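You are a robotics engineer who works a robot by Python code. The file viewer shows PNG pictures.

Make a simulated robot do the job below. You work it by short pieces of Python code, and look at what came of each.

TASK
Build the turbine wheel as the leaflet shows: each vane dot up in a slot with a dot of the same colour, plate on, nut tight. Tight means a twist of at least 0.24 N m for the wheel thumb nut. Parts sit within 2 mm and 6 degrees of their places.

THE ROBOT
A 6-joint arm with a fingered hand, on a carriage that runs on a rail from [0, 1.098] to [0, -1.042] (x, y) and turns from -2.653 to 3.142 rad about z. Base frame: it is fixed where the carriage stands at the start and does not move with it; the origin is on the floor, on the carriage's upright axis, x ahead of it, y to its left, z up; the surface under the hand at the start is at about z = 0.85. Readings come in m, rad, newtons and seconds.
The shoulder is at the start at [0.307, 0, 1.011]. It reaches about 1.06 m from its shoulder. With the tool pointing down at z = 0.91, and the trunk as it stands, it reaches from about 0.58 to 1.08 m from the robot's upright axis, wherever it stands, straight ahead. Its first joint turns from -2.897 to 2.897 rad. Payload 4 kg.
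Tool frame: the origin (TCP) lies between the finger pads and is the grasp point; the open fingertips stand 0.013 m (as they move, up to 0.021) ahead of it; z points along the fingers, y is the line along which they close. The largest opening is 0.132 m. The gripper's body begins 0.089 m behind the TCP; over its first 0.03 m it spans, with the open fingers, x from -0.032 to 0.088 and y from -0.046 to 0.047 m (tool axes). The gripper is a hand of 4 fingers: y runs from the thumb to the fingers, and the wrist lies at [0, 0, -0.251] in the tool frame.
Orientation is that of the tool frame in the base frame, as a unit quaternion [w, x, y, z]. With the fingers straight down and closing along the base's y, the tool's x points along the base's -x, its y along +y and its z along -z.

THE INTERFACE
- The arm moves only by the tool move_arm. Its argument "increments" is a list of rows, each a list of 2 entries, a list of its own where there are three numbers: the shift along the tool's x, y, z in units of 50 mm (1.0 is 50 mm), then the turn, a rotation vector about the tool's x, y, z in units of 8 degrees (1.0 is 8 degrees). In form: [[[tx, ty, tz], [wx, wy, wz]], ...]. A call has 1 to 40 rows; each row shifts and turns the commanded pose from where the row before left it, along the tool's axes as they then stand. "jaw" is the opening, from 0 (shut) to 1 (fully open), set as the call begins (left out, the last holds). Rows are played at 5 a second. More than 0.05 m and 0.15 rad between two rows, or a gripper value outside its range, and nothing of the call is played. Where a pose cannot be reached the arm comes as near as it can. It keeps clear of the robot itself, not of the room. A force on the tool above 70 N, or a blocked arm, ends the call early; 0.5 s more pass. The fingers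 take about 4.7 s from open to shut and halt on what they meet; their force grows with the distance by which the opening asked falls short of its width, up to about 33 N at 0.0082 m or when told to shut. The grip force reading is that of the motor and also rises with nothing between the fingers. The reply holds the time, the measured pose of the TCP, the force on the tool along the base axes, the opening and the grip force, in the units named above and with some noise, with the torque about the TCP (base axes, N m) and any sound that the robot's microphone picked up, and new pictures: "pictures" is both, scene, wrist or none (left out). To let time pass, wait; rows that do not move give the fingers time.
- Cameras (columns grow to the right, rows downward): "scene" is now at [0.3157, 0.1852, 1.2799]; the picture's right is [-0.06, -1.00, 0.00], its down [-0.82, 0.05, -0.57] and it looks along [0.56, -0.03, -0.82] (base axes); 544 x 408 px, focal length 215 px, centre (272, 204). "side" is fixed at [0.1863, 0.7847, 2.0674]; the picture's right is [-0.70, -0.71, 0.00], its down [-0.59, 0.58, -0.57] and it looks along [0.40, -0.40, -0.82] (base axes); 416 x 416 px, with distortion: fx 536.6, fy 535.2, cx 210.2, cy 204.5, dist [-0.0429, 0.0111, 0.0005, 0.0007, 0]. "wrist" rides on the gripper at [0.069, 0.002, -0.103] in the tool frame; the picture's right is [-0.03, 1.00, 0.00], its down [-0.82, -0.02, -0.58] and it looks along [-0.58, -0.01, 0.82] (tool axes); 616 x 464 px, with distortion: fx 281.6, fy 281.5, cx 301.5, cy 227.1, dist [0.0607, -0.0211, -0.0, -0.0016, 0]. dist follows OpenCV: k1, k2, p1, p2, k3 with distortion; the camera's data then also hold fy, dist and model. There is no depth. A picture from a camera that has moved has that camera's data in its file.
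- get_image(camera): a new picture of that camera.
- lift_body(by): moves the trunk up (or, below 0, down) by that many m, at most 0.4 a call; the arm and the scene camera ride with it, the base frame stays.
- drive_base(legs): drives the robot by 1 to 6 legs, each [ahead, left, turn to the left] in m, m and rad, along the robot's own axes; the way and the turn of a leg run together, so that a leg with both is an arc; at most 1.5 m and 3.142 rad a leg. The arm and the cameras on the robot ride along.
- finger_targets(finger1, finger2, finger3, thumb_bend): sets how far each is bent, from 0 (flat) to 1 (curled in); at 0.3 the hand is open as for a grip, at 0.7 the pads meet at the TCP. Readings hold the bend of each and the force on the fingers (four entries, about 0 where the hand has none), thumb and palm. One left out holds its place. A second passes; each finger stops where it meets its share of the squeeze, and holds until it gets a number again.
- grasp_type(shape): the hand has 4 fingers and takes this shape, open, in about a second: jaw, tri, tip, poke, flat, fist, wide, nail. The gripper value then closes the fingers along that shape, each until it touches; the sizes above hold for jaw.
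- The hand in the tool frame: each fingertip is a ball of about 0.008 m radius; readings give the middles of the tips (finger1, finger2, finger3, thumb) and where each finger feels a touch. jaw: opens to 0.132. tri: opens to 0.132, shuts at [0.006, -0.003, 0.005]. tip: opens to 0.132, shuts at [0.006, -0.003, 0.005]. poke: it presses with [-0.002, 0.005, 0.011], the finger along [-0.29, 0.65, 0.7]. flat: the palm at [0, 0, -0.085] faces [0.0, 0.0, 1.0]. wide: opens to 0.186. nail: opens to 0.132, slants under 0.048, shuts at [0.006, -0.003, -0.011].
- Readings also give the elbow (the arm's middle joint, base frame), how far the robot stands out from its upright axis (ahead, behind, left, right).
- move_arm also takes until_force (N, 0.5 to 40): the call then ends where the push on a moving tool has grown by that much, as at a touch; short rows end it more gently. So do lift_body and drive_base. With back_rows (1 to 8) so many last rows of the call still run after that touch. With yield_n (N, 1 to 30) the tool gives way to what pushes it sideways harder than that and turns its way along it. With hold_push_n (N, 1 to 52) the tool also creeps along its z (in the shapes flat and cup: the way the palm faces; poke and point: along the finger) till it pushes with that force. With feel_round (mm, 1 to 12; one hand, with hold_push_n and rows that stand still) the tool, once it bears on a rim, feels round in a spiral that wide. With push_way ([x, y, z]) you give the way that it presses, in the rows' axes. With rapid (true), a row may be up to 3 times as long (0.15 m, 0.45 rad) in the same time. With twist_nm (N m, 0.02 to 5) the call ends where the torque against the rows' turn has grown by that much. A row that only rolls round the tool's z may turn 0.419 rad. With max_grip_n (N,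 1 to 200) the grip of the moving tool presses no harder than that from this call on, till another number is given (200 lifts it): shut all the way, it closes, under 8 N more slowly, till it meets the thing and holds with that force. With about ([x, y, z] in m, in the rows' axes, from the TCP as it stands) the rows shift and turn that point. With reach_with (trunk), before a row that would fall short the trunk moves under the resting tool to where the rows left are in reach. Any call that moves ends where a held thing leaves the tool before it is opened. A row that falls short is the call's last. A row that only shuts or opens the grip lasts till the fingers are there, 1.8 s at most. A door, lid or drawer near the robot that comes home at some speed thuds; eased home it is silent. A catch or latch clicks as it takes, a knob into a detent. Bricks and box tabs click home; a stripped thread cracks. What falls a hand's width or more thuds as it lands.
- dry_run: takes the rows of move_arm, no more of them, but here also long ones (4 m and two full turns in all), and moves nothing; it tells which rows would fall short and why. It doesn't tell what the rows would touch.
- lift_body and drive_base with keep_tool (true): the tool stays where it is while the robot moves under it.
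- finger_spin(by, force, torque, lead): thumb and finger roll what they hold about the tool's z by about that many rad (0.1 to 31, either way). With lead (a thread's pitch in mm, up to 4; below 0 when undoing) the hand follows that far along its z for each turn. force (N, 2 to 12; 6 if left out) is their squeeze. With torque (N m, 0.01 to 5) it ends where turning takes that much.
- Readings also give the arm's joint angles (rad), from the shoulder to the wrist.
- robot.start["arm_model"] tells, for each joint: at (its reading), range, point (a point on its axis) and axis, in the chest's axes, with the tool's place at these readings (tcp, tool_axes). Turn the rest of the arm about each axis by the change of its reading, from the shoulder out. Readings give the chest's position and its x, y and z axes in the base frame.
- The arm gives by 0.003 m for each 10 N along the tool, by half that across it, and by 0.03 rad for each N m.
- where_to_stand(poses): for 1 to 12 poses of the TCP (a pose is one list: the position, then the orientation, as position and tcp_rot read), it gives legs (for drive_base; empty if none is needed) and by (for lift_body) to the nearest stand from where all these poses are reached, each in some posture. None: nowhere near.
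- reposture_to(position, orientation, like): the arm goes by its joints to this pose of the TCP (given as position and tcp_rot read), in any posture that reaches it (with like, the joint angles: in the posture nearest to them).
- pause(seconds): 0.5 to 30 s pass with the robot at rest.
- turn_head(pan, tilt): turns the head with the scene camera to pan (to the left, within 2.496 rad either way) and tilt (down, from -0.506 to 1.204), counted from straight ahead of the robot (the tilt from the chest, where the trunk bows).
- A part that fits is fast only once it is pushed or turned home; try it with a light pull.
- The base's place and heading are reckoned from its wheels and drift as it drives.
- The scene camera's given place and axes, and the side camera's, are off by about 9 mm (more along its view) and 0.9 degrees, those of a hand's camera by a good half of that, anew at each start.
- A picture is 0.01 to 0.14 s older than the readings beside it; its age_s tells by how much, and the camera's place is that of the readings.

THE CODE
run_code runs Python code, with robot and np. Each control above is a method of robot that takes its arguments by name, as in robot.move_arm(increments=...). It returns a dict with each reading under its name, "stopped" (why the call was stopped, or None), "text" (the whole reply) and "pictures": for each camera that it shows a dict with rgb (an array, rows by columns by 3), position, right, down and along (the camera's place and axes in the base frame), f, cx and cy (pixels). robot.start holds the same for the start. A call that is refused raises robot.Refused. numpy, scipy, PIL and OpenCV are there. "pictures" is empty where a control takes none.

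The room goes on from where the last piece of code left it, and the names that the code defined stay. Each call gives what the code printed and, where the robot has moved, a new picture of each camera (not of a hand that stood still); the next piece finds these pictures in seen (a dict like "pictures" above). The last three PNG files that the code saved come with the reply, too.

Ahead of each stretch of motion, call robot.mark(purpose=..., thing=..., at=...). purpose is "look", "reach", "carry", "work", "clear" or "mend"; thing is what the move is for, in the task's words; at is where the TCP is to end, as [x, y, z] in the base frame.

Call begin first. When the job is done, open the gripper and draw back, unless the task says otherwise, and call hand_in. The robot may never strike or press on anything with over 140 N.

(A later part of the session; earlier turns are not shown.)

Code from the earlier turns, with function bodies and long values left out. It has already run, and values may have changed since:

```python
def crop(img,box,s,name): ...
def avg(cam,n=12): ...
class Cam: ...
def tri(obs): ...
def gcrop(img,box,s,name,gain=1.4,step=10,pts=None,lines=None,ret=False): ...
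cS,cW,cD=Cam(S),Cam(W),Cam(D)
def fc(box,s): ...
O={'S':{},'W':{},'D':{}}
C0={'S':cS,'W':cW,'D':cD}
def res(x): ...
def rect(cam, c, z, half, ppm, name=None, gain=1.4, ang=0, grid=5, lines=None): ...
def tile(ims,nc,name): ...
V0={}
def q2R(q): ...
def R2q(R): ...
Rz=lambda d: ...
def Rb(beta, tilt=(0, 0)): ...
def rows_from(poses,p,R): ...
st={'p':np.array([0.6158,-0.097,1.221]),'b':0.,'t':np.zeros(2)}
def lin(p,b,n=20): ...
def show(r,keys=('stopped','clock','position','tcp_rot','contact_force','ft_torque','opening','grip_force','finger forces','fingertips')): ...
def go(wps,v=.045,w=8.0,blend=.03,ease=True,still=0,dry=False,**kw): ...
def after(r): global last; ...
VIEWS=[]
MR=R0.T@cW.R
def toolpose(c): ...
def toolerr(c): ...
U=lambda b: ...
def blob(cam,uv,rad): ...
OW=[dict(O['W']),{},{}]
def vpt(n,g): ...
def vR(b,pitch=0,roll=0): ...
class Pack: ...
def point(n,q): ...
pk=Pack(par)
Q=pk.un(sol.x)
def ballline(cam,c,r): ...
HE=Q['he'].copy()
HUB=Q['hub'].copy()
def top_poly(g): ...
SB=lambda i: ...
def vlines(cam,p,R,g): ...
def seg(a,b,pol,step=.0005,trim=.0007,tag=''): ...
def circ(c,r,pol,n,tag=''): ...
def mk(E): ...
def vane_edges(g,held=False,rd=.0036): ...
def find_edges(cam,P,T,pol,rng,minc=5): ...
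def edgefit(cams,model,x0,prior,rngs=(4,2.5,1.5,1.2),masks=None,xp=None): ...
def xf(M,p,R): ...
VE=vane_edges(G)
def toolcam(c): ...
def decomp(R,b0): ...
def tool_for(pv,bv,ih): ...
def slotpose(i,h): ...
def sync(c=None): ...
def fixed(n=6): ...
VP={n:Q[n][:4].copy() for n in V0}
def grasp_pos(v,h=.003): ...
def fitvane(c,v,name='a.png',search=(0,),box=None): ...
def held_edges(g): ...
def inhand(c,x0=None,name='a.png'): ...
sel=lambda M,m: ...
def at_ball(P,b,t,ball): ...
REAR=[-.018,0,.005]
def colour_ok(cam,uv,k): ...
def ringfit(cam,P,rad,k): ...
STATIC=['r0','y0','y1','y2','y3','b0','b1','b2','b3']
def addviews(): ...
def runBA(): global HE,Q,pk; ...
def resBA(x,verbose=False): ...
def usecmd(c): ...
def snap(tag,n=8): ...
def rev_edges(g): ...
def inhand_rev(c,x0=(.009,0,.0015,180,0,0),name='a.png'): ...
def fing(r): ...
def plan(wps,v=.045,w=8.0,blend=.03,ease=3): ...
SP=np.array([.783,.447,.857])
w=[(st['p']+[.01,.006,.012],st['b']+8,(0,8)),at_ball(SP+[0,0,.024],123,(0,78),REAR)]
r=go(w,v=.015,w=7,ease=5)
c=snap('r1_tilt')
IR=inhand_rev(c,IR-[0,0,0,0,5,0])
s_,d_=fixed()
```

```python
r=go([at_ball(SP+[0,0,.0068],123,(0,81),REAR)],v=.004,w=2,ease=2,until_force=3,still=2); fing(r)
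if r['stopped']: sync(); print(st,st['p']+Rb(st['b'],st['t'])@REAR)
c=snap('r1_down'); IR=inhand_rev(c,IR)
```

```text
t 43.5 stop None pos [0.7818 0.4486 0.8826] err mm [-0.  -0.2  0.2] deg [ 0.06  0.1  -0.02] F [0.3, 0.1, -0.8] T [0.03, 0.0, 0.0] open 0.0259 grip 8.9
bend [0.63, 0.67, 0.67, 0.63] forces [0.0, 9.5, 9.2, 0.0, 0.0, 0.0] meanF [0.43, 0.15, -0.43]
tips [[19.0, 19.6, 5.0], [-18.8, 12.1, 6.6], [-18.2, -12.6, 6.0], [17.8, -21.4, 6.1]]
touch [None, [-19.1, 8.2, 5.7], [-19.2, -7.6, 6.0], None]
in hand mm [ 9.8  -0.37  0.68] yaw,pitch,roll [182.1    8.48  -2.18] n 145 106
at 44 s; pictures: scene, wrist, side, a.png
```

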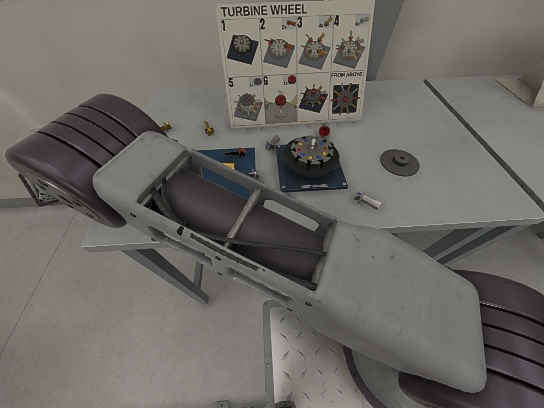

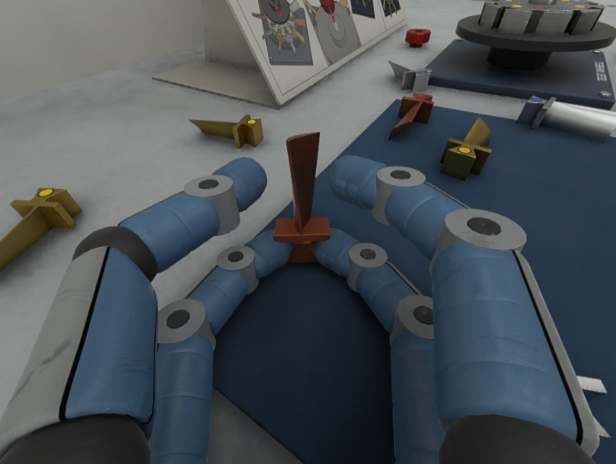

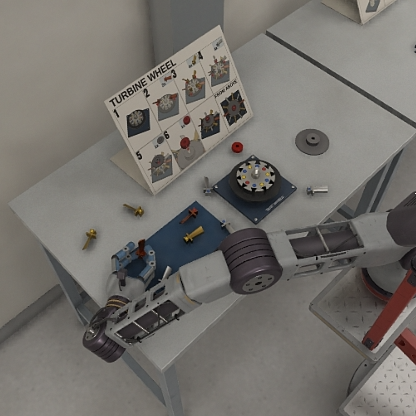

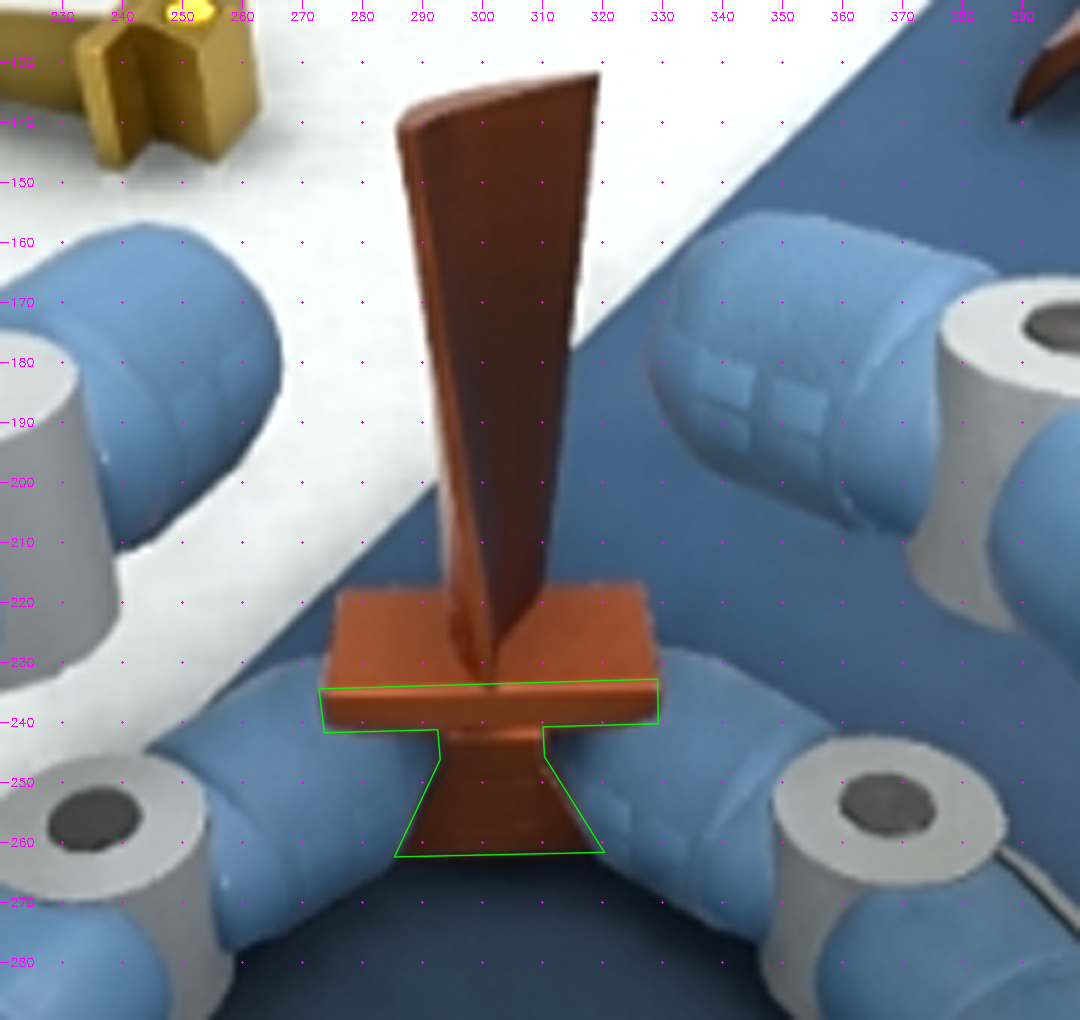

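```python
r=go([(st['p']-[0,0,.003],st['b'])],v=.001,ease=1,until_force=2,still=2); fing(r)
if r['stopped']: sync(); print(st)
print(st['p']+Rb(st['b'],st['t'])@REAR)
c=snap('r1_down2'); IR=inhand_rev(c,IR)
```

```text
t 44.8 stop stopped in row 4: the force on the tool changed by as much as was asked; the commanded pose now lies on the row's line, as far along as the tool got pos [0.7817 0.4496 0.8804] err mm [-0.1  0.8  1. ] deg [ 0.17  0.15 -0.13] F [0.3, 0.1, 0.9] T [-0.01, 0.01, 0.01] open 0.0259 grip 9.8
bend [0.63, 0.67, 0.67, 0.63] forces [0.0, 9.7, 9.5, 0.0, 0.0, 0.1] meanF None
tips [[19.0, 19.6, 5.0], [-18.8, 12.1, 6.6], [-18.2, -12.6, 6.0], [17.8, -21.4, 6.1]]
touch [None, [-20.8, 8.1, 5.9], [-19.5, -7.9, 5.8], None]
{'p': array([0.7817, 0.4496, 0.8804]), 'b': np.float64(122.8991515126094), 't': array([-0.0448, 80.781 ])}
[0.7828 0.4479 0.8618]
in hand mm [ 9.9  -0.79  1.35] yaw,pitch,roll [182.03   4.97  -2.42] n 122 97
at 45 s; pictures: scene, wrist, side, a.png
```

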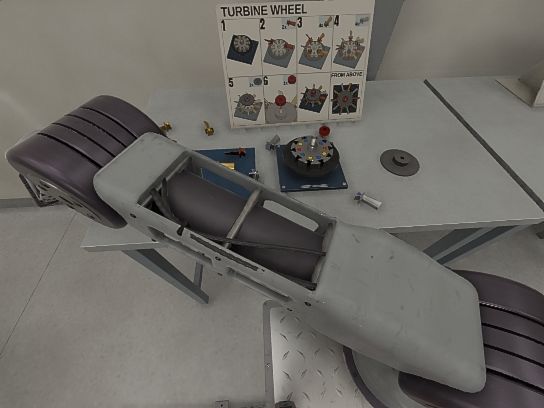

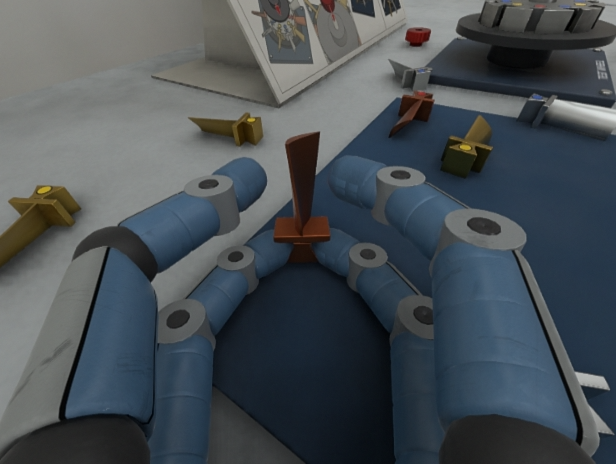

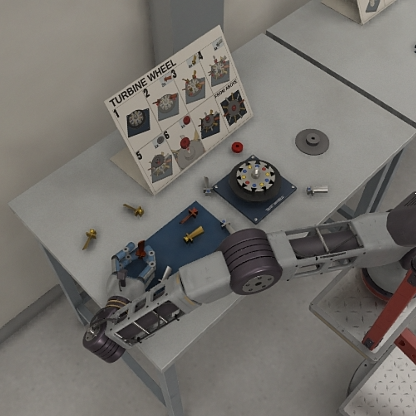

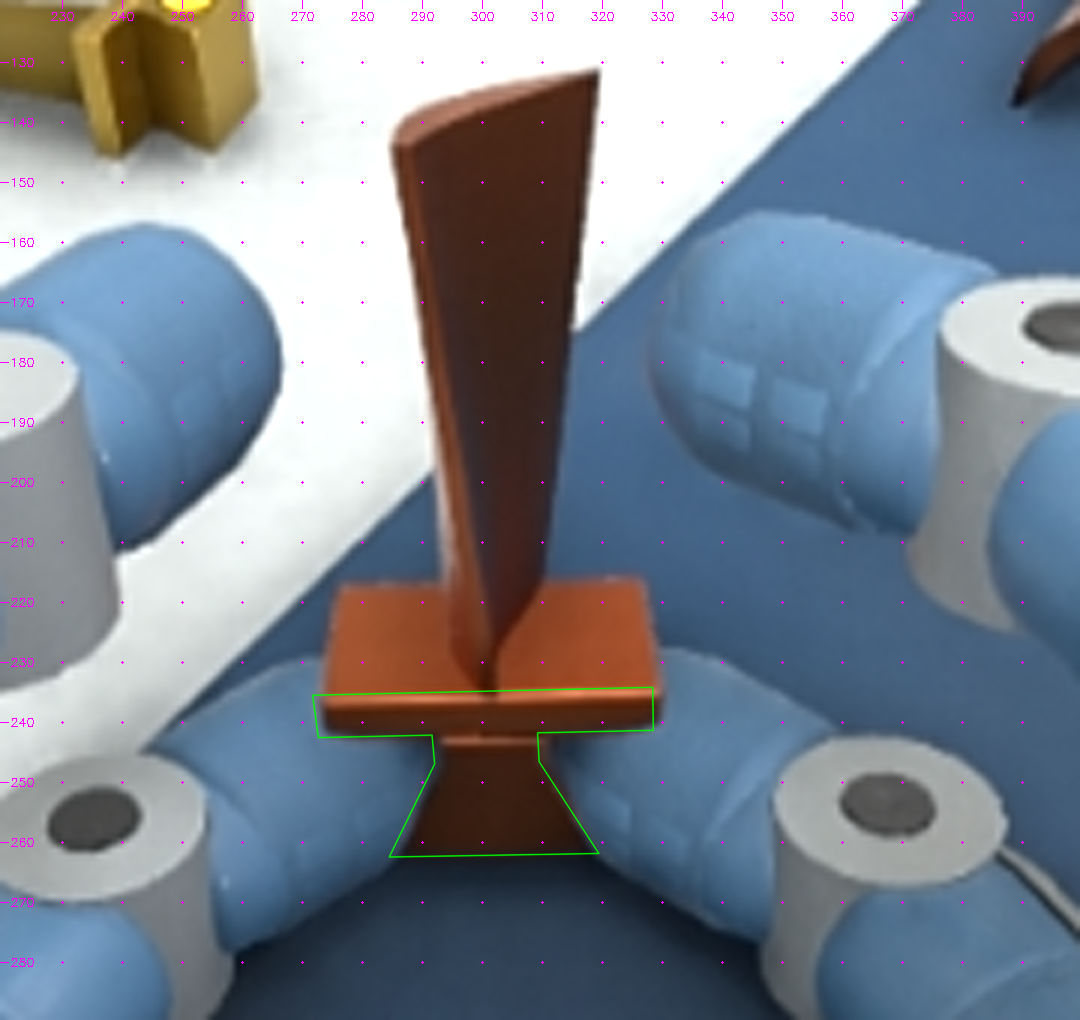

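```python
r=after(robot.finger_targets(finger2=.59,finger3=.59)); fing(r)
c=snap('r1_stand')
gcrop(c.rgb,(200,100,400,300),5,'a.png',gain=1.9)
addviews(); 
```

```text
t 46.1 stop None pos [0.7817 0.4497 0.8806] err mm [0.  0.1 0.2] deg [-0.  0.  0.] F [-0.6, 0.3, 2.1] T [-0.03, -0.01, 0.01] open 0.0248 grip 0.5
bend [0.63, 0.6, 0.6, 0.64] forces [0.0, 0.8, 0.7, 0.0, 0.1, 0.0] meanF [-0.15, -0.06, 0.95]
tips [[19.0, 19.6, 5.0], [-17.4, 23.8, 8.9], [-18.2, -23.2, 8.3], [17.8, -21.4, 6.1]]
touch [None, [-25.3, 23.3, 10.2], [-25.1, -23.1, 8.3], None]
12 r1_grip3 []
13 r1_lift3 ['b3']
14 r1_lift4 ['b3']
15 r1_lift5 ['y3']
16 r1_lift6 ['y3']
17 r1_lift7 ['b3']
18 r1_lift8 ['y3']
19 r1_lift9 ['y2', 'b3']
20 r1_lift10 []
21 r1_tilt ['r0', 'y0', 'y2']
22 r1_down []
23 r1_down2 []
24 r1_stand []
at 46 s; pictures: scene, wrist, side, a.png
```

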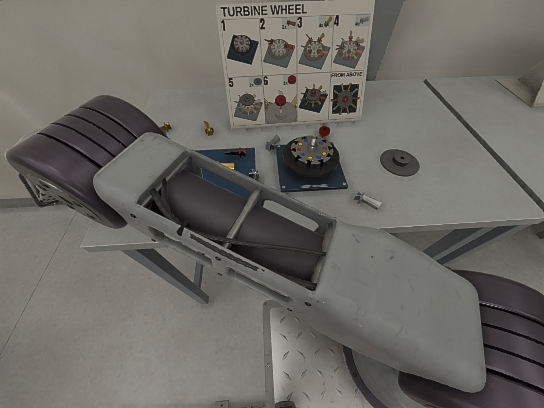

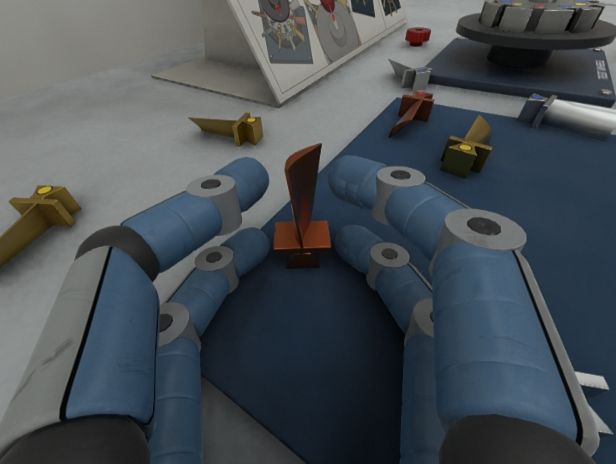

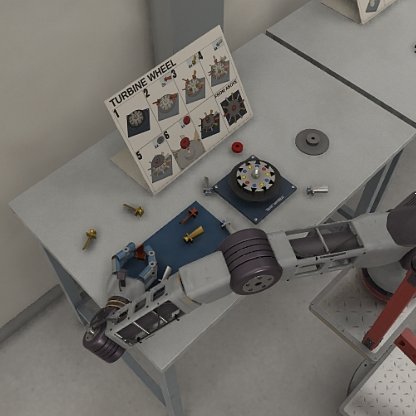

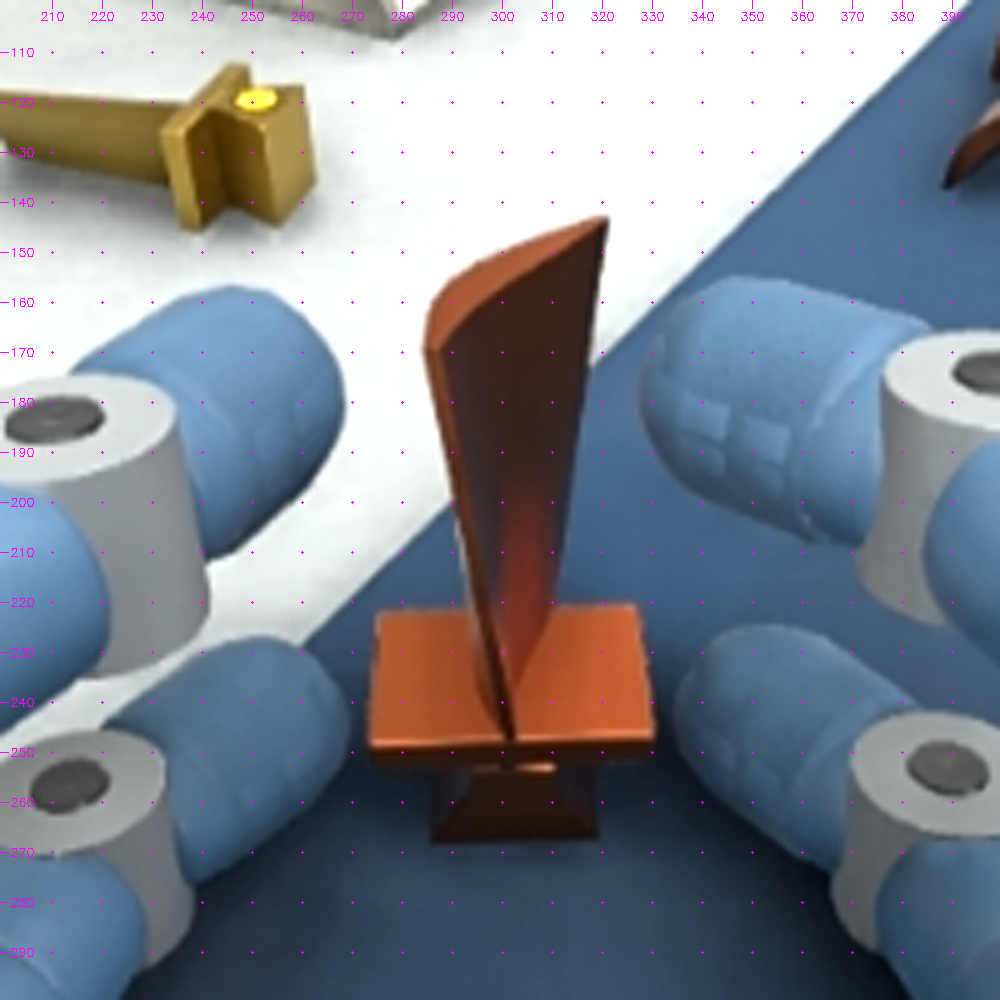

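```python
gcrop(VIEWS[21].rgb,(380,0,616,200),6,'a.png',gain=1.7,pts=VIEWS[21].adj(HE).proj(np.array([point(n,Q) for n in ['y0','r0','b1','b2','s0','nh','m2']+['d%d'%i for i in range(10)]])))
gcrop(VIEWS[22].rgb,(380,0,616,200),6,'b.png',gain=1.7)
for i,L in ((21,dict(y1=(255,133),y2=(63,211),y0=(459,168))),(22,dict(y1=(251,122),y2=(45,192),y0=(465,150)))):
    for n,u in L.items(): 
        b=blob(VIEWS[i],u,4 if n!='y2' else 6); print(i,n,b,VIEWS[i].adj(HE).proj(point(n,Q))); OW[i][n]=b[0]
```

```text
21 y1 (array([253.603 , 133.1863]), np.float64(2.401030136512194)) [[254.7072 129.8255]]
21 y2 (array([ 62.6349, 210.389 ]), np.float64(4.012626954518708)) [[ 67.3839 206.0292]]
21 y0 (array([456.383 , 167.3821]), np.float64(3.4137484691816256)) [[458.7839 163.9561]]
22 y1 (array([251.2096, 121.256 ]), np.float64(2.4375775971438176)) [[252.7327 117.4721]]
22 y2 (array([ 45.259 , 192.0547]), np.float64(3.983878085832336)) [[ 50.4294 186.2042]]
22 y0 (array([464.2085, 149.6192]), np.float64(3.2978156070262905)) [[467.0619 145.4279]]
at 46 s; pictures: a.png, b.png
```

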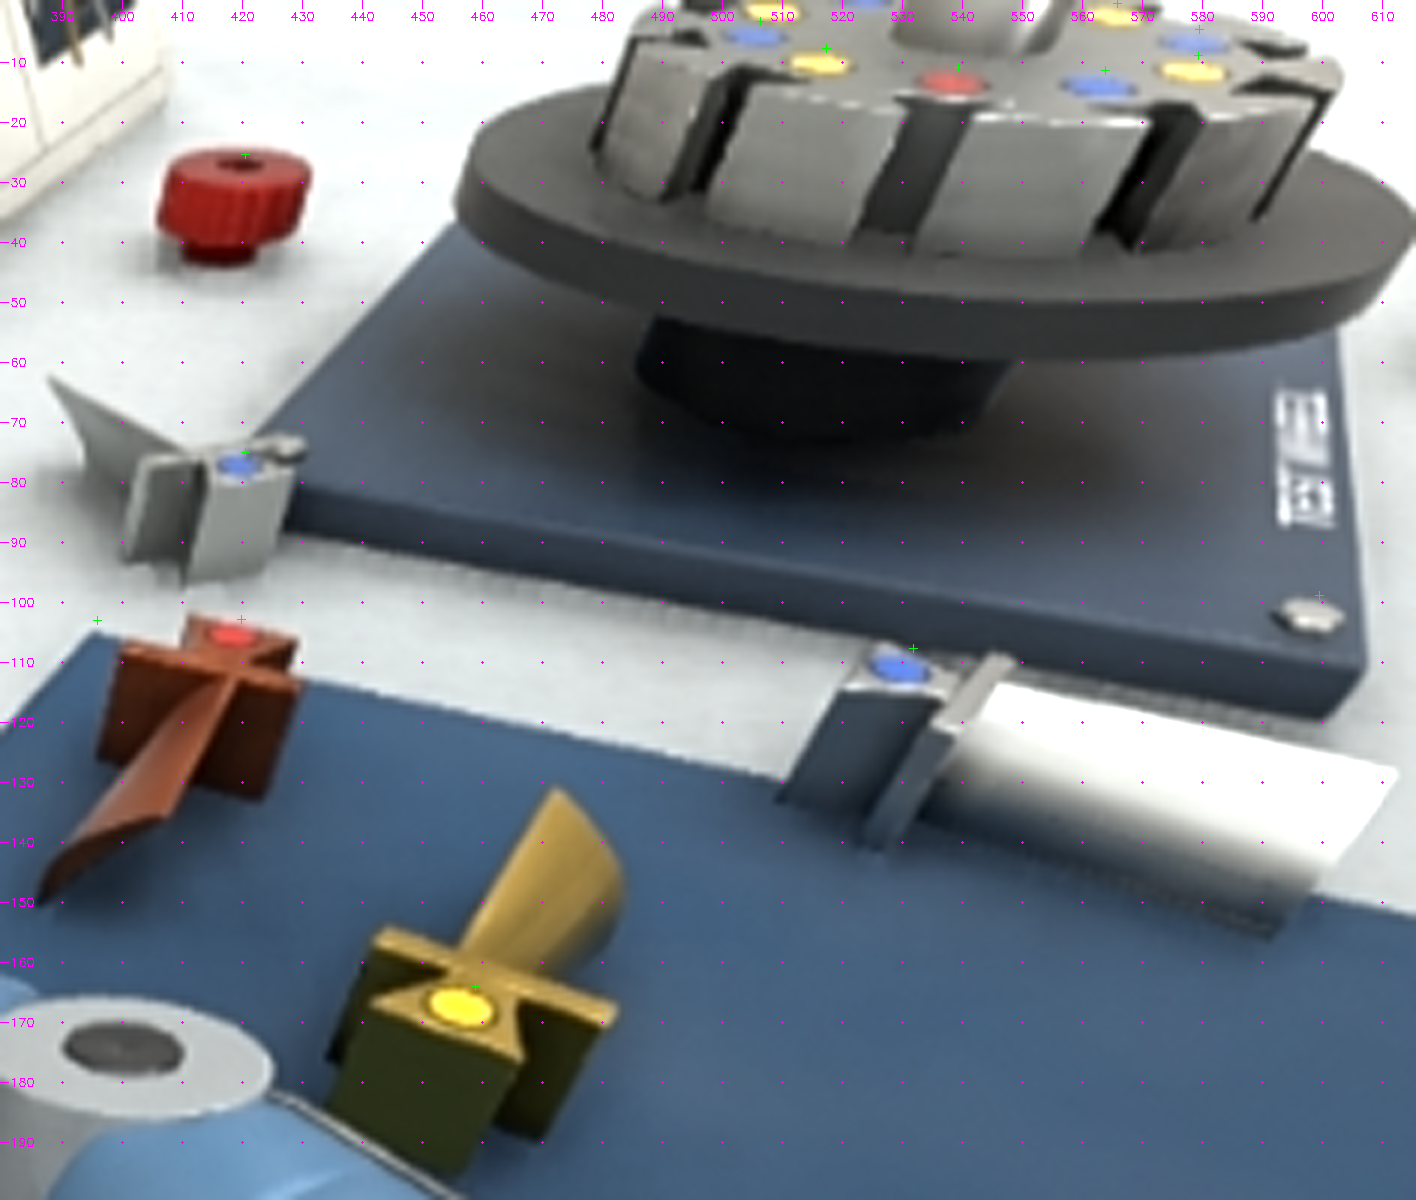

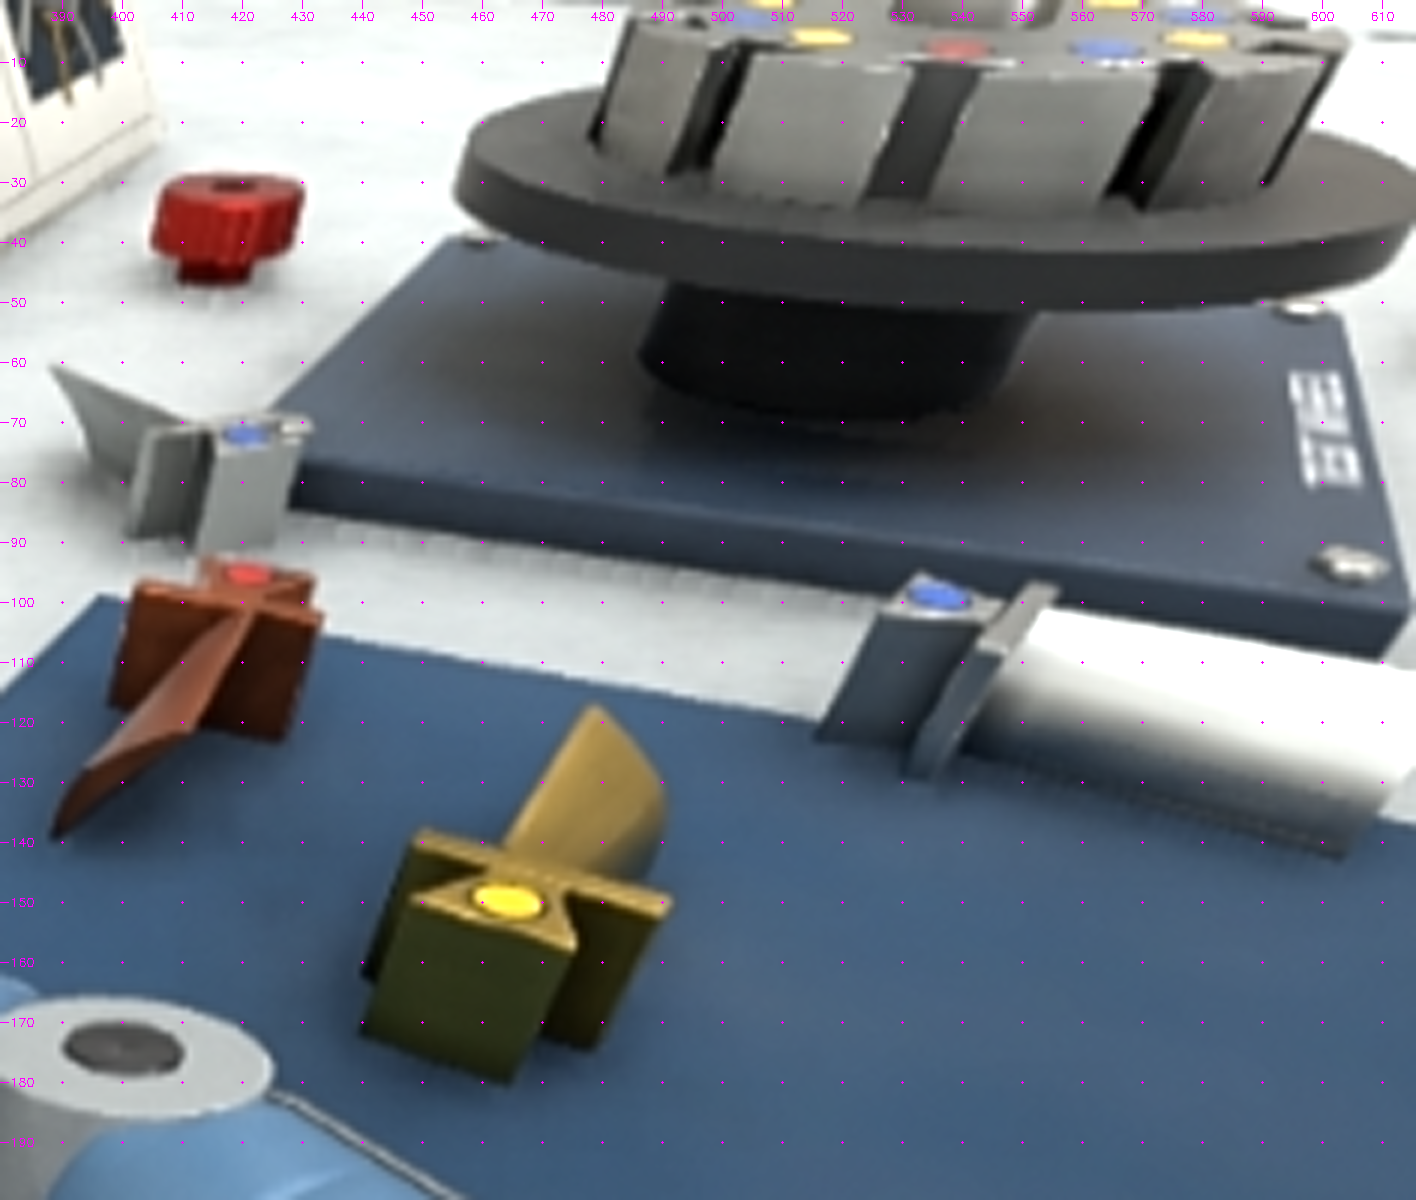

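```python
fg=fc((380,0),6)
OW[21].update({n:fg(*q) for n,q in dict(r0=(234,636),b1=(239,466),b2=(901,669),s0=(1309,614),nh=(239,163),m2=(93,631),d3=(756,37),d4=(820,64),d5=(953,84),d6=(1099,87),d7=(1192,72),d8=(1193,44),y0=(461,1007)).items()})
OW[22].update({n:fg(*q) for n,q in dict(r0=(250,574),b1=(245,435),b2=(940,596),s0=(1348,562),nh=(231,184),m2=(100,594),d4=(821,37),d5=(960,49),d6=(1110,50),d7=(1197,39),y0=(507,901)).items()})
for i in (2,3,4,6,7,8,9,11): usecmd(VIEWS[i])
for i in range(12,21): OW[i]={}
for i in (12,19):
    cam=VIEWS[i].adj(HE)
    print(i,[(n,cam.proj(point(n,Q)).round(1)) for n in ('y2','y3','b3')])
OW[12]['y3']=blob(VIEWS[12],(549,298),4)[0]; OW[19]['y3']=blob(VIEWS[19],(533,283),4)[0]
import inspect
def resBA(x,verbose=False):
    q=pk.un(x); r=[]
    r+=list(q['he'][:3]/.0033)+list(q['he'][3:]/.0055)
    cache={}
    def pt(n):
        if n not in cache: cache[n]=point(n,q)
        return cache[n]
    for c in 'SD':
        cam=C0[c].adj(q[c]); r+=list(q[c][:3]/.006)+list(q[c][3:]/.01)
        ns=list(O[c]); e=cam.proj(np.array([pt(n) for n in ns]))-np.array([O[c][n] for n in ns])
        r+=list((e/np.array([.15 if n[0]=='d' else .35 for n in ns])[:,None]).ravel())
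    for i,ow in enumerate(OW):
        d=q['v%d'%i]; r+=list(d[:3]/(.0009 if i in (1,5,10) else .0005))+list(d[3:]/.0012)
        if not ow: continue
        cam=VIEWS[i].adj(q['he']).adj(d)
        ns=list(ow); e=cam.proj(np.array([pt(n) for n in ns]))-np.array([ow[n] for n in ns])
        r+=list((e/np.array([.15 if ':' not in n and n[0] in 'dryb' else .35 for n in ns])[:,None]).ravel())
        if verbose: print(i,e.std().round(2),[(n,v.round(1)) for n,v in zip(ns,e) if abs(v).max()>.6])
    for grp in 'sm':
        z=np.array([q[grp+str(i)][2] for i in range(4)]); r+=list((z-z.mean())/.0001)
    for grp in (['r0','r1','y0','b3'],['y1','y2','y3','b0','b1']):
        z=np.array([q[n][2] for n in grp]); r+=list((z-z.mean())/.0002)
    for n in V0: r+=[(q[n][3]-V0[n][1])/4,q[n][4]/.5]
    return np.array(r)
runBA()
for k in Q:
    if k[0] in 'rybsmnpg': print(k,Q[k])
```

```text
12 [('y2', array([[267.9, 442.8]])), ('y3', array([[553.9, 295. ]])), ('b3', array([[437.1, 278.5]]))]
19 [('y2', array([[269.2, 428.3]])), ('y3', array([[538.8, 279. ]])), ('b3', array([[428.6, 262.6]]))]
0 0.11 []
1 0.16 []
2 0.36 [('y0:N+', array([-0.2, -0.7])), ('y0:N-', array([-1.2, -0.1])), ('r1:N-', array([0.7, 0.9])), ('r1:N+', array([-0.2,  0.7])), ('b2:RT+', array([1. , 0.3]))]
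3 0.05 []
4 0.07 []
5 0.07 []
6 0.04 []
7 0.0 []
8 0.02 []
9 0.02 []
10 0.12 []
11 0.03 []
12 0.01 []
19 1.92 [('y3', array([ 3.7, -0.1]))]
21 0.24 [('y0', array([ 0.9, -0.2]))]
22 0.4 [('y0', array([ 1.1, -0.5])), ('d6', array([-0.9,  0.1]))]
he [ 0.0006 -0.0001  0.0006 -0.0043 -0.0024 -0.0025] +- [0.0004 0.0004 0.0008 0.001  0.0009 0.0013]
hub [0.7294 0.0775 0.9164 0.2633 0.033 ] +- [0.0003 0.0004 0.0007 0.0944 0.0001]
v0 [-0.0002 -0.0003  0.     -0.      0.0001  0.0004] +- 
v1 [ 0.0003  0.0002 -0.0001 -0.0004  0.     -0.0004] +- 
v2 [-0.0004 -0.0002 -0.0001  0.0011 -0.0007 -0.0039] +- 
v3 [ 0.0002  0.0006  0.0001  0.0002 -0.0001 -0.0003] +- 
v4 [ 0.0003  0.0007  0.0001 -0.0003  0.      0.0005] +- 
v5 [-0.0008 -0.0003  0.0002  0.     -0.0008  0.0002] +- 
v6 [-0.0001  0.0001  0.0012  0.0002 -0.0003 -0.0017] +- 
v7 [-0.0003  0.0005 -0.0002  0.0005 -0.0005  0.0002] +- 
v8 [-0.0003  0.0003 -0.0001 -0.0004 -0.0004 -0.0006] +- 
v9 [-0.0002  0.0002 -0.0001 -0.0004 -0.0003 -0.0006] +- 
v10 [-0.0012 -0.0002 -0.0001 -0.0002 -0.0002  0.0002] +- 
v11 [ 0.0008 -0.0013 -0.0004 -0.0003  0.0008  0.0001] +- 
v12 [ 0.0004 -0.0002 -0.0003  0.0001  0.0006 -0.0002] +- 
v13 [-0.  0.  0.  0. -0. -0.] +- 
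v14 [ 0.  0.  0.  0. -0. -0.] +- 
v15 [-0. -0. -0.  0.  0. -0.] +- 
v16 [ 0. -0. -0.  0. -0. -0.] +- 
v17 [ 0. -0. -0. -0. -0. -0.] +- 
v18 [ 0. -0.  0. -0. -0.  0.] +- 
v19 [-0.0001 -0.0009 -0.0002  0.0005  0.0005 -0.0005] +- 
v20 [ 0.  0.  0. -0.  0. -0.] +- 
v21 [ 0.0004 -0.0013 -0.0004  0.0019  0.0006 -0.0007] +- 
v22 [ 0.0005 -0.0017 -0.0004  0.0016  0.0006  0.0004] +- 
v23 [0. 0. 0. 0. 0. 0.] +- 
v24 [0. 0. 0. 0. 0. 0.] +- 
g [0.0135 0.0084 0.004  0.0046 0.0019 0.0129 0.0171 0.0089 0.0082 0.0135]
m0 [0.6226 0.5104 0.8557]
m1 [0.6244 0.2219 0.8557]
m2 [0.8139 0.2227 0.8558]
m3 [0.8127 0.5116 0.8557]
nh [0.8624 0.0095 0.8731]
ph [ 0.7274 -0.1733  0.8717]
s0 [0.6535 0.1533 0.8651]
s1 [0.6537 0.0015 0.8652]
s2 [0.8057 0.0018 0.8652]
s3 [0.8049 0.1537 0.8652]
r0 [ 0.7847  0.2634  0.8742 89.627  -0.1798]
r1 [   0.6605    0.3548    0.8742 -144.299    -0.0952]
y0 [  0.7336   0.3215   0.8738 -97.8061  -0.6875]
y1 [ 0.8952  0.3628  0.8703 18.1656 -0.235 ]
y2 [  0.9211   0.5      0.8705 118.0501  -0.3122]
y3 [  0.6578   0.534    0.8706 137.5273  -0.0873]
b0 [   0.6092   -0.0282    0.8706 -138.453     0.0222]
b1 [  0.8128   0.177    0.8706 -40.0582  -0.173 ]
b2 [  0.6955   0.2259   0.8748 171.0062  -0.2671]
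b3 [  0.6863   0.4556   0.8742 -65.0745  -0.1092]
at 46 s; pictures: none, as the robot has not moved
```

```python
OW[19]={}
def runBA(it=8):
    global pk,Q,HE,HUB
    par=dict(Q)
    for i in range(len(OW)): par.setdefault('v%d'%i,np.zeros(6))
    pk=Pack(par); x=pk.x.copy()
    for k in range(it):
        r=resBA(x)
        if k<3: J=np.array([(resBA(x+np.eye(len(x))[j]*1e-6)-r)/1e-6 for j in range(len(x))]).T
        w=1/np.sqrt(1+(r/2)**2) if k else np.ones(len(r))
        Hh=J.T@(J*w[:,None]); x=x-np.linalg.solve(Hh,J.T@(w*r))
    print('cost',(resBA(x)**2).sum(),len(r)); Q=pk.un(x); resBA(x,True); sd=pk.un(np.sqrt(np.diag(np.linalg.inv(Hh))))
    for k in Q:
        if k[0]=='h' or (k[0]=='v' and OW[int(k[1:])]): print(k,Q[k],'+-',sd[k] if k[0]=='h' else '')
    HE=Q['he'].copy(); HUB=Q['hub'].copy()
runBA()
for k in Q:
    if k[0] in 'rybsmnpgSD': print(k,Q[k])
print('mount shift, tool axes',MR@HE[:3])
```

```text
cost 208.33048157950324 571
0 0.11 []
1 0.13 []
2 0.32 [('y0:N-', array([-0.9, -0.1])), ('r1:N-', array([0.8, 0.8])), ('b2:RT+', array([1.1, 0.1]))]
3 0.04 []
4 0.04 []
5 0.04 []
6 0.02 []
7 0.0 []
8 0.0 []
9 0.0 []
10 0.08 []
11 0.0 []
12 0.01 []
21 0.08 []
22 0.19 [('d6', array([-0.7, -0. ]))]
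he [ 0.0011 -0.0018  0.0017 -0.0055 -0.0035 -0.0019] +- [0.0003 0.0003 0.0006 0.0009 0.0007 0.0012]
hub [0.7302 0.0775 0.9144 0.1873 0.033 ] +- [0.0003 0.0003 0.0005 0.0867 0.0001]
v0 [-0.0003  0.0001  0.0002 -0.0007 -0.0001  0.0007] +- 
v1 [ 0.0007  0.0008  0.0002 -0.0006  0.0001 -0.0003] +- 
v2 [-0.0007 -0.0007 -0.0003  0.0007  0.0009 -0.0013] +- 
v3 [ 0.0006  0.0003 -0.      0.0003 -0.0006  0.0009] +- 
v4 [ 0.0007  0.0005 -0.0001  0.0002 -0.0005  0.0011] +- 
v5 [-0.0004 -0.0005  0.0002  0.0007 -0.0006  0.0004] +- 
v6 [ 0.0001 -0.0001  0.001  -0.     -0.     -0.0004] +- 
v7 [-0.0002 -0.     -0.0002  0.     -0.0002 -0.    ] +- 
v8 [-0.0002  0.     -0.0002  0.     -0.0002 -0.0001] +- 
v9 [-0.0001 -0.0001 -0.0001  0.0001 -0.0002 -0.    ] +- 
v10 [-0.0008 -0.0004  0.0001 -0.0002  0.      0.0005] +- 
v11 [-0.0001  0.0001  0.     -0.0001 -0.0001  0.    ] +- 
v12 [ 0.0003 -0.0001 -0.0002  0.      0.0004 -0.0001] +- 
v21 [ 0.      0.0003  0.0001  0.0004  0.0006 -0.0012] +- 
v22 [ 0.0003 -0.0003 -0.0001 -0.0011  0.0003 -0.0005] +- 
S [-0.0153 -0.0015  0.0044  0.0008 -0.003   0.0063]
D [ 0.0036 -0.0031 -0.0015 -0.0054 -0.0012 -0.0003]
g [0.0135 0.0084 0.004  0.0046 0.0019 0.0129 0.017  0.0089 0.0082 0.0134]
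m0 [0.6236 0.5105 0.8543]
m1 [0.6252 0.2217 0.8543]
m2 [0.8145 0.2226 0.8543]
m3 [0.8139 0.5118 0.8543]
nh [0.8634 0.0094 0.8707]
ph [ 0.7282 -0.1736  0.8692]
s0 [0.6543 0.1533 0.8631]
s1 [0.6544 0.0015 0.8631]
s2 [0.8067 0.0016 0.8631]
s3 [0.806  0.1537 0.8631]
r0 [ 0.7855  0.2634  0.8726 89.3786  0.0404]
r1 [   0.6617    0.355     0.8724 -144.3055   -0.1044]
y0 [  0.7346   0.3215   0.8722 -97.7673  -0.0305]
y1 [ 0.8957  0.3625  0.8687 21.3753 -0.0167]
y2 [  0.9232   0.4996   0.8686 113.9214  -0.0471]
y3 [  0.6579   0.5347   0.8686 134.6695  -0.0513]
b0 [   0.6098   -0.0282    0.8687 -138.4881    0.0167]
b1 [  0.8136   0.1769   0.8688 -39.967   -0.0623]
b2 [  0.6964   0.2259   0.873  170.7674   0.041 ]
b3 [  0.6877   0.4558   0.8724 -63.5818  -0.0131]
mount shift, tool axes [0.0005 0.0011 0.0024]
at 46 s; pictures: none, as the robot has not moved
```

```python
CS=cS.adj(Q['S']);CD=cD.adj(Q['D'])
for n in STATIC: VP[n]=Q[n][:4].copy()
VP['b2'][3]-=360; VP['b3'][3]=-68.5; VP['b3'][:3]=point('b3',Q)+.0089*U(-68.5)
c=VIEWS[24]; cam=c.adj(HE); fh=fc((200,100),5)
Pp=cam.onz([fh(378,611),fh(636,604),fh(656,740),fh(368,744)],.8543+.0155); SV=Pp.mean(0); print(Pp,SV,np.linalg.norm(Pp[0]-Pp[1]),np.linalg.norm(Pp[1]-Pp[2]))
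Pt=cam.onz([fh(608,216),fh(432,350)],.8543+.0575)
fw=-U(st['b']); lf=U(st['b']+90)
print('tip corners (fwd,left)',[((p-SV)@fw,(p-SV)@lf) for p in Pt])
for t in last['fingertips']:
    p=st['p']+Rb(st['b'],st['t'])@t; print((p-SV)@fw,(p-SV)@lf,p[2]-.8543)
for n in ('y1','y2'):
    for i in (21,22):
        cam=VIEWS[i].adj(HE).adj(Q['v%d'%i]); M=sel(VE,np.isin(VE['tag'],['back','flank','pin','pout','pend','dot','bot'])); M['pol']=np.where(M['pol']==9,9,0)
        x,inf=edgefit([cam],lambda x:xf(M,x[:3],vR(x[3])),VP[n],[.002,.002,.0005,8]); print(n,x,inf['n'],inf['inl'])
    VP[n]=x
```

```text
[[0.7988 0.4467 0.8698]
 [0.7776 0.4326 0.8698]
 [0.7675 0.4472 0.8698]
 [0.7892 0.4611 0.8698]] [0.7833 0.4469 0.8698] 0.025373993065946173 0.01770708770287409
tip corners (fwd,left) [(np.float64(0.0076849055549092615), np.float64(0.008628616335174177)), (np.float64(-0.010004903659492859), np.float64(-0.004155634151107304))]
0.004843874732988353 0.01943800930798851 0.04406427009952829
0.002859918170426245 0.02365711452841399 0.007511936829313504
0.002161411776753995 -0.023342829129905516 0.006792642082506628
0.005756528445276361 -0.021560817904240862 0.042681074371077266
y1 [ 0.8964  0.3613  0.8679 15.848 ] 156 119
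y1 [ 0.8962  0.3615  0.868  16.0179] 159 124
y2 [  0.922    0.4994   0.8686 117.015 ] 149 115
y2 [  0.9215   0.4995   0.8686 116.9168] 151 112
at 46 s; pictures: none, as the robot has not moved
```

```python
r=go([(st['p']+.015*fw+.002*lf+[0,0,.004],st['b'])],v=.012)
r=after(robot.finger_targets(finger1=.68,thumb_bend=.73,finger2=.575,finger3=.555)); fing(r)
r=go([(st['p']-.036*fw+[0,0,.001],st['b'])],v=.008,ease=2); fing(r)
c=snap('r1_tipped')
```

```text
t 46.9 stop stopped in row 3: the held thing left the tool; the commanded pose is now the measured one pos [0.7882 0.4381 0.8852] err mm [0.  2.2 0.8] deg [0.05 0.06 0.18] F [1.0, -0.6, 0.1] T [-0.02, 0.05, 0.01] open 0.0244 grip 0.0
t 47.8 stop None pos [0.7882 0.438  0.8851] err mm [0.  2.1 0.7] deg [0.05 0.06 0.18] F [-0.5, -0.8, -0.6] T [0.0, 0.02, -0.03] open 0.0001 grip 0.0
bend [0.68, 0.57, 0.55, 0.73] forces [0.2, 0.1, 0.0, 0.0, 0.0, 0.0] meanF [-0.2, 0.19, -0.05]
tips [[18.4, 12.9, 4.6], [-18.3, 28.7, 6.2], [-18.1, -32.6, 4.6], [18.2, -2.7, 3.6]]
touch []
t 49.3 stop None pos [0.77   0.467  0.8858] err mm [1.4 0.9 0.4] deg [-0.07  0.04  0.08] F [0.4, 0.3, -0.4] T [-0.01, 0.0, 0.0] open 0.0001 grip 0.0
bend [0.68, 0.57, 0.55, 0.73] forces [0.0, 0.0, 0.0, 0.0, 0.0, 0.1] meanF None
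tips [[18.4, 12.9, 4.6], [-18.3, 28.7, 6.2], [-18.1, -32.6, 4.6], [18.2, -2.7, 3.6]]
touch []
pose differs (array([0.47, 2.64, 0.14]), array([0.01, 0.07, 0.07]))
at 49 s; pictures: scene, wrist, side
```

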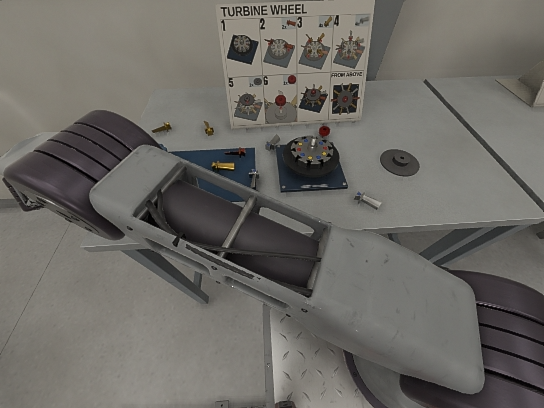

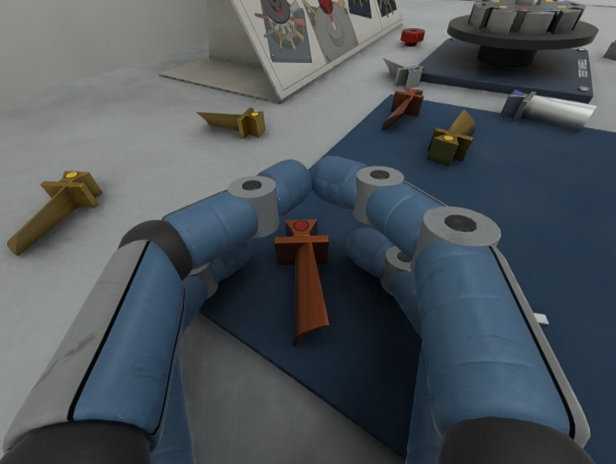

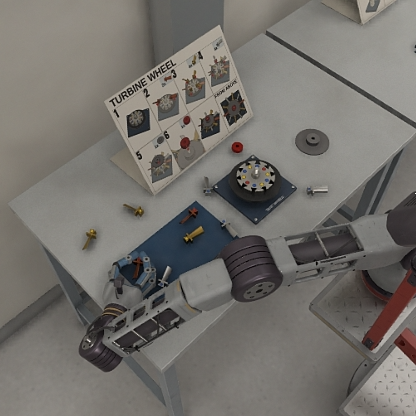

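```python
k=c.copy(); k.pos,k.R=c.rep
st['p']=(toolpose(k)[0]+np.array(last['position']))/2; c.st=dict(st); usecmd(c)
cam=c.adj(HE); d=cam.onz(blob(c,(301,226),5)[0],.8724)[0]
M=sel(VE,np.isin(VE['tag'],['back','flank','pin','pout','pend','dot'])); M['pol']=np.where(M['pol']==9,9,0); VANY=M
x,inf=edgefit([cam],lambda x:xf(M,x[:3],vR(x[3])),np.r_[d+.0089*U(123),123],[.002,.002,.0003,8]); print(x,inf['n'],inf['inl']); VP['r1']=x
GX=-.0086
def grasp_pos(v,h=.004): return v[:3]+(.018+GX)*U(v[3])+[0,0,.0055-h]
g=grasp_pos(x)
robot.mark(purpose='reach',thing='red vane',at=[float(a) for a in g])
w=[(st['p']+[0,0,.035],st['b'],(0,66)),(g+[0,0,.042],x[3],(0,8)),(g+[0,0,.022],x[3],(0,0))]
r=go(w,v=.03,jaw=.019/.132,still=1); fing(r)
c=snap('r1_pre4'); VP['r1']=fitvane(c,VP['r1'],search=(0,-.0015,.0015))
```

```text
[  0.7709   0.4658   0.8724 124.4368] 140 104
t 52.4 stop None pos [0.7646 0.474  0.8943] err mm [-1.   0.5 -1.6] deg [0.   0.   0.28] F [-0.1, 0.8, -1.0] T [-0.02, 0.0, 0.0] open 0.0182 grip 0.1
bend [0.64, 0.64, 0.64, 0.65] forces [0.0, 0.1, 0.1, 0.0, 0.0, 0.1] meanF None
tips [[17.6, 16.8, 4.7], [-18.5, 17.2, 6.0], [-17.9, -17.2, 4.8], [18.1, -18.1, 5.4]]
touch []
vane [  0.7725   0.4649   0.8724 124.1677] change [ 1.5 -0.9 -0.1] -0.3 180 173 0.1
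at 52 s; pictures: scene, wrist, side, a.png
```

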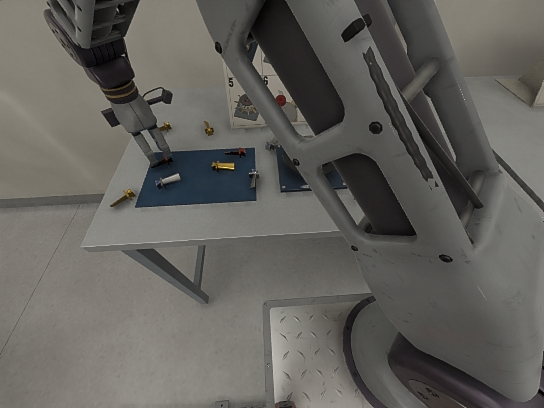

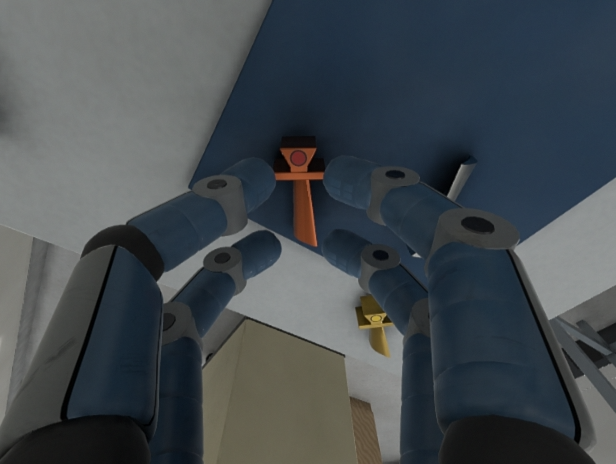

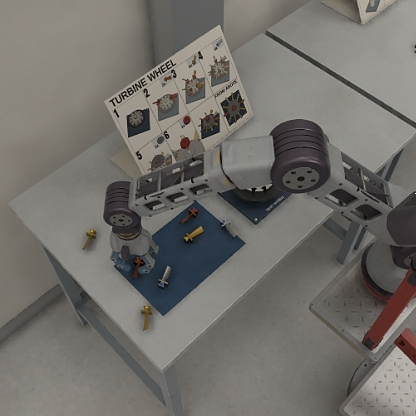

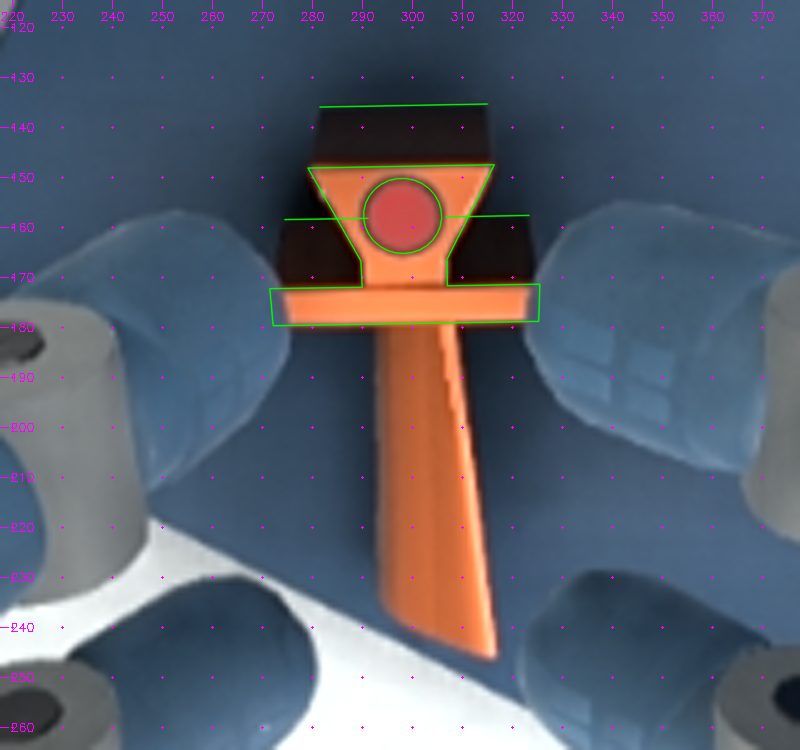

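```python
GX=-.009
v=VP['r1']; g=grasp_pos(v,.0042)
r=go([(g,v[3])],v=.02)
r=after(robot.finger_targets(finger1=.72,thumb_bend=.68)); fing(r)
c=snap('r1_grip4'); IH=inhand(c)
```

```text
t 53.5 stop None pos [0.7666 0.4717 0.8735] err mm [-0.8 -0.7 -0.2] deg [ 0.05  0.1  -0.12] F [1.0, -0.6, 0.3] T [-0.01, -0.01, 0.01] open 0.0182 grip 0.1
t 54.6 stop None pos [0.7659 0.4728 0.8733] err mm [-1.5  0.4 -0.4] deg [-0.1   0.05 -0.12] F [0.7, -0.2, 2.1] T [0.01, -0.02, 0.0] open 0.0085 grip 11.9
bend [0.67, 0.64, 0.64, 0.67] forces [12.0, 0.0, 0.0, 0.0, 13.1, 0.0] meanF [-0.06, -0.05, 0.72]
tips [[17.3, 13.1, 7.0], [-18.5, 17.2, 6.0], [-17.9, -17.2, 4.8], [18.1, -10.9, 5.1]]
touch [[20.8, 8.7, 6.0], None, None, [19.9, -7.8, 5.4]]
in hand mm [-9.27  1.22 -1.54] yaw,pitch,roll [-0.78 -0.65 -7.  ] n 158 131 0.09 sd [0.09 0.03 0.18 0.24 0.16 0.4 ]
at 55 s; pictures: scene, wrist, side, a.png
```

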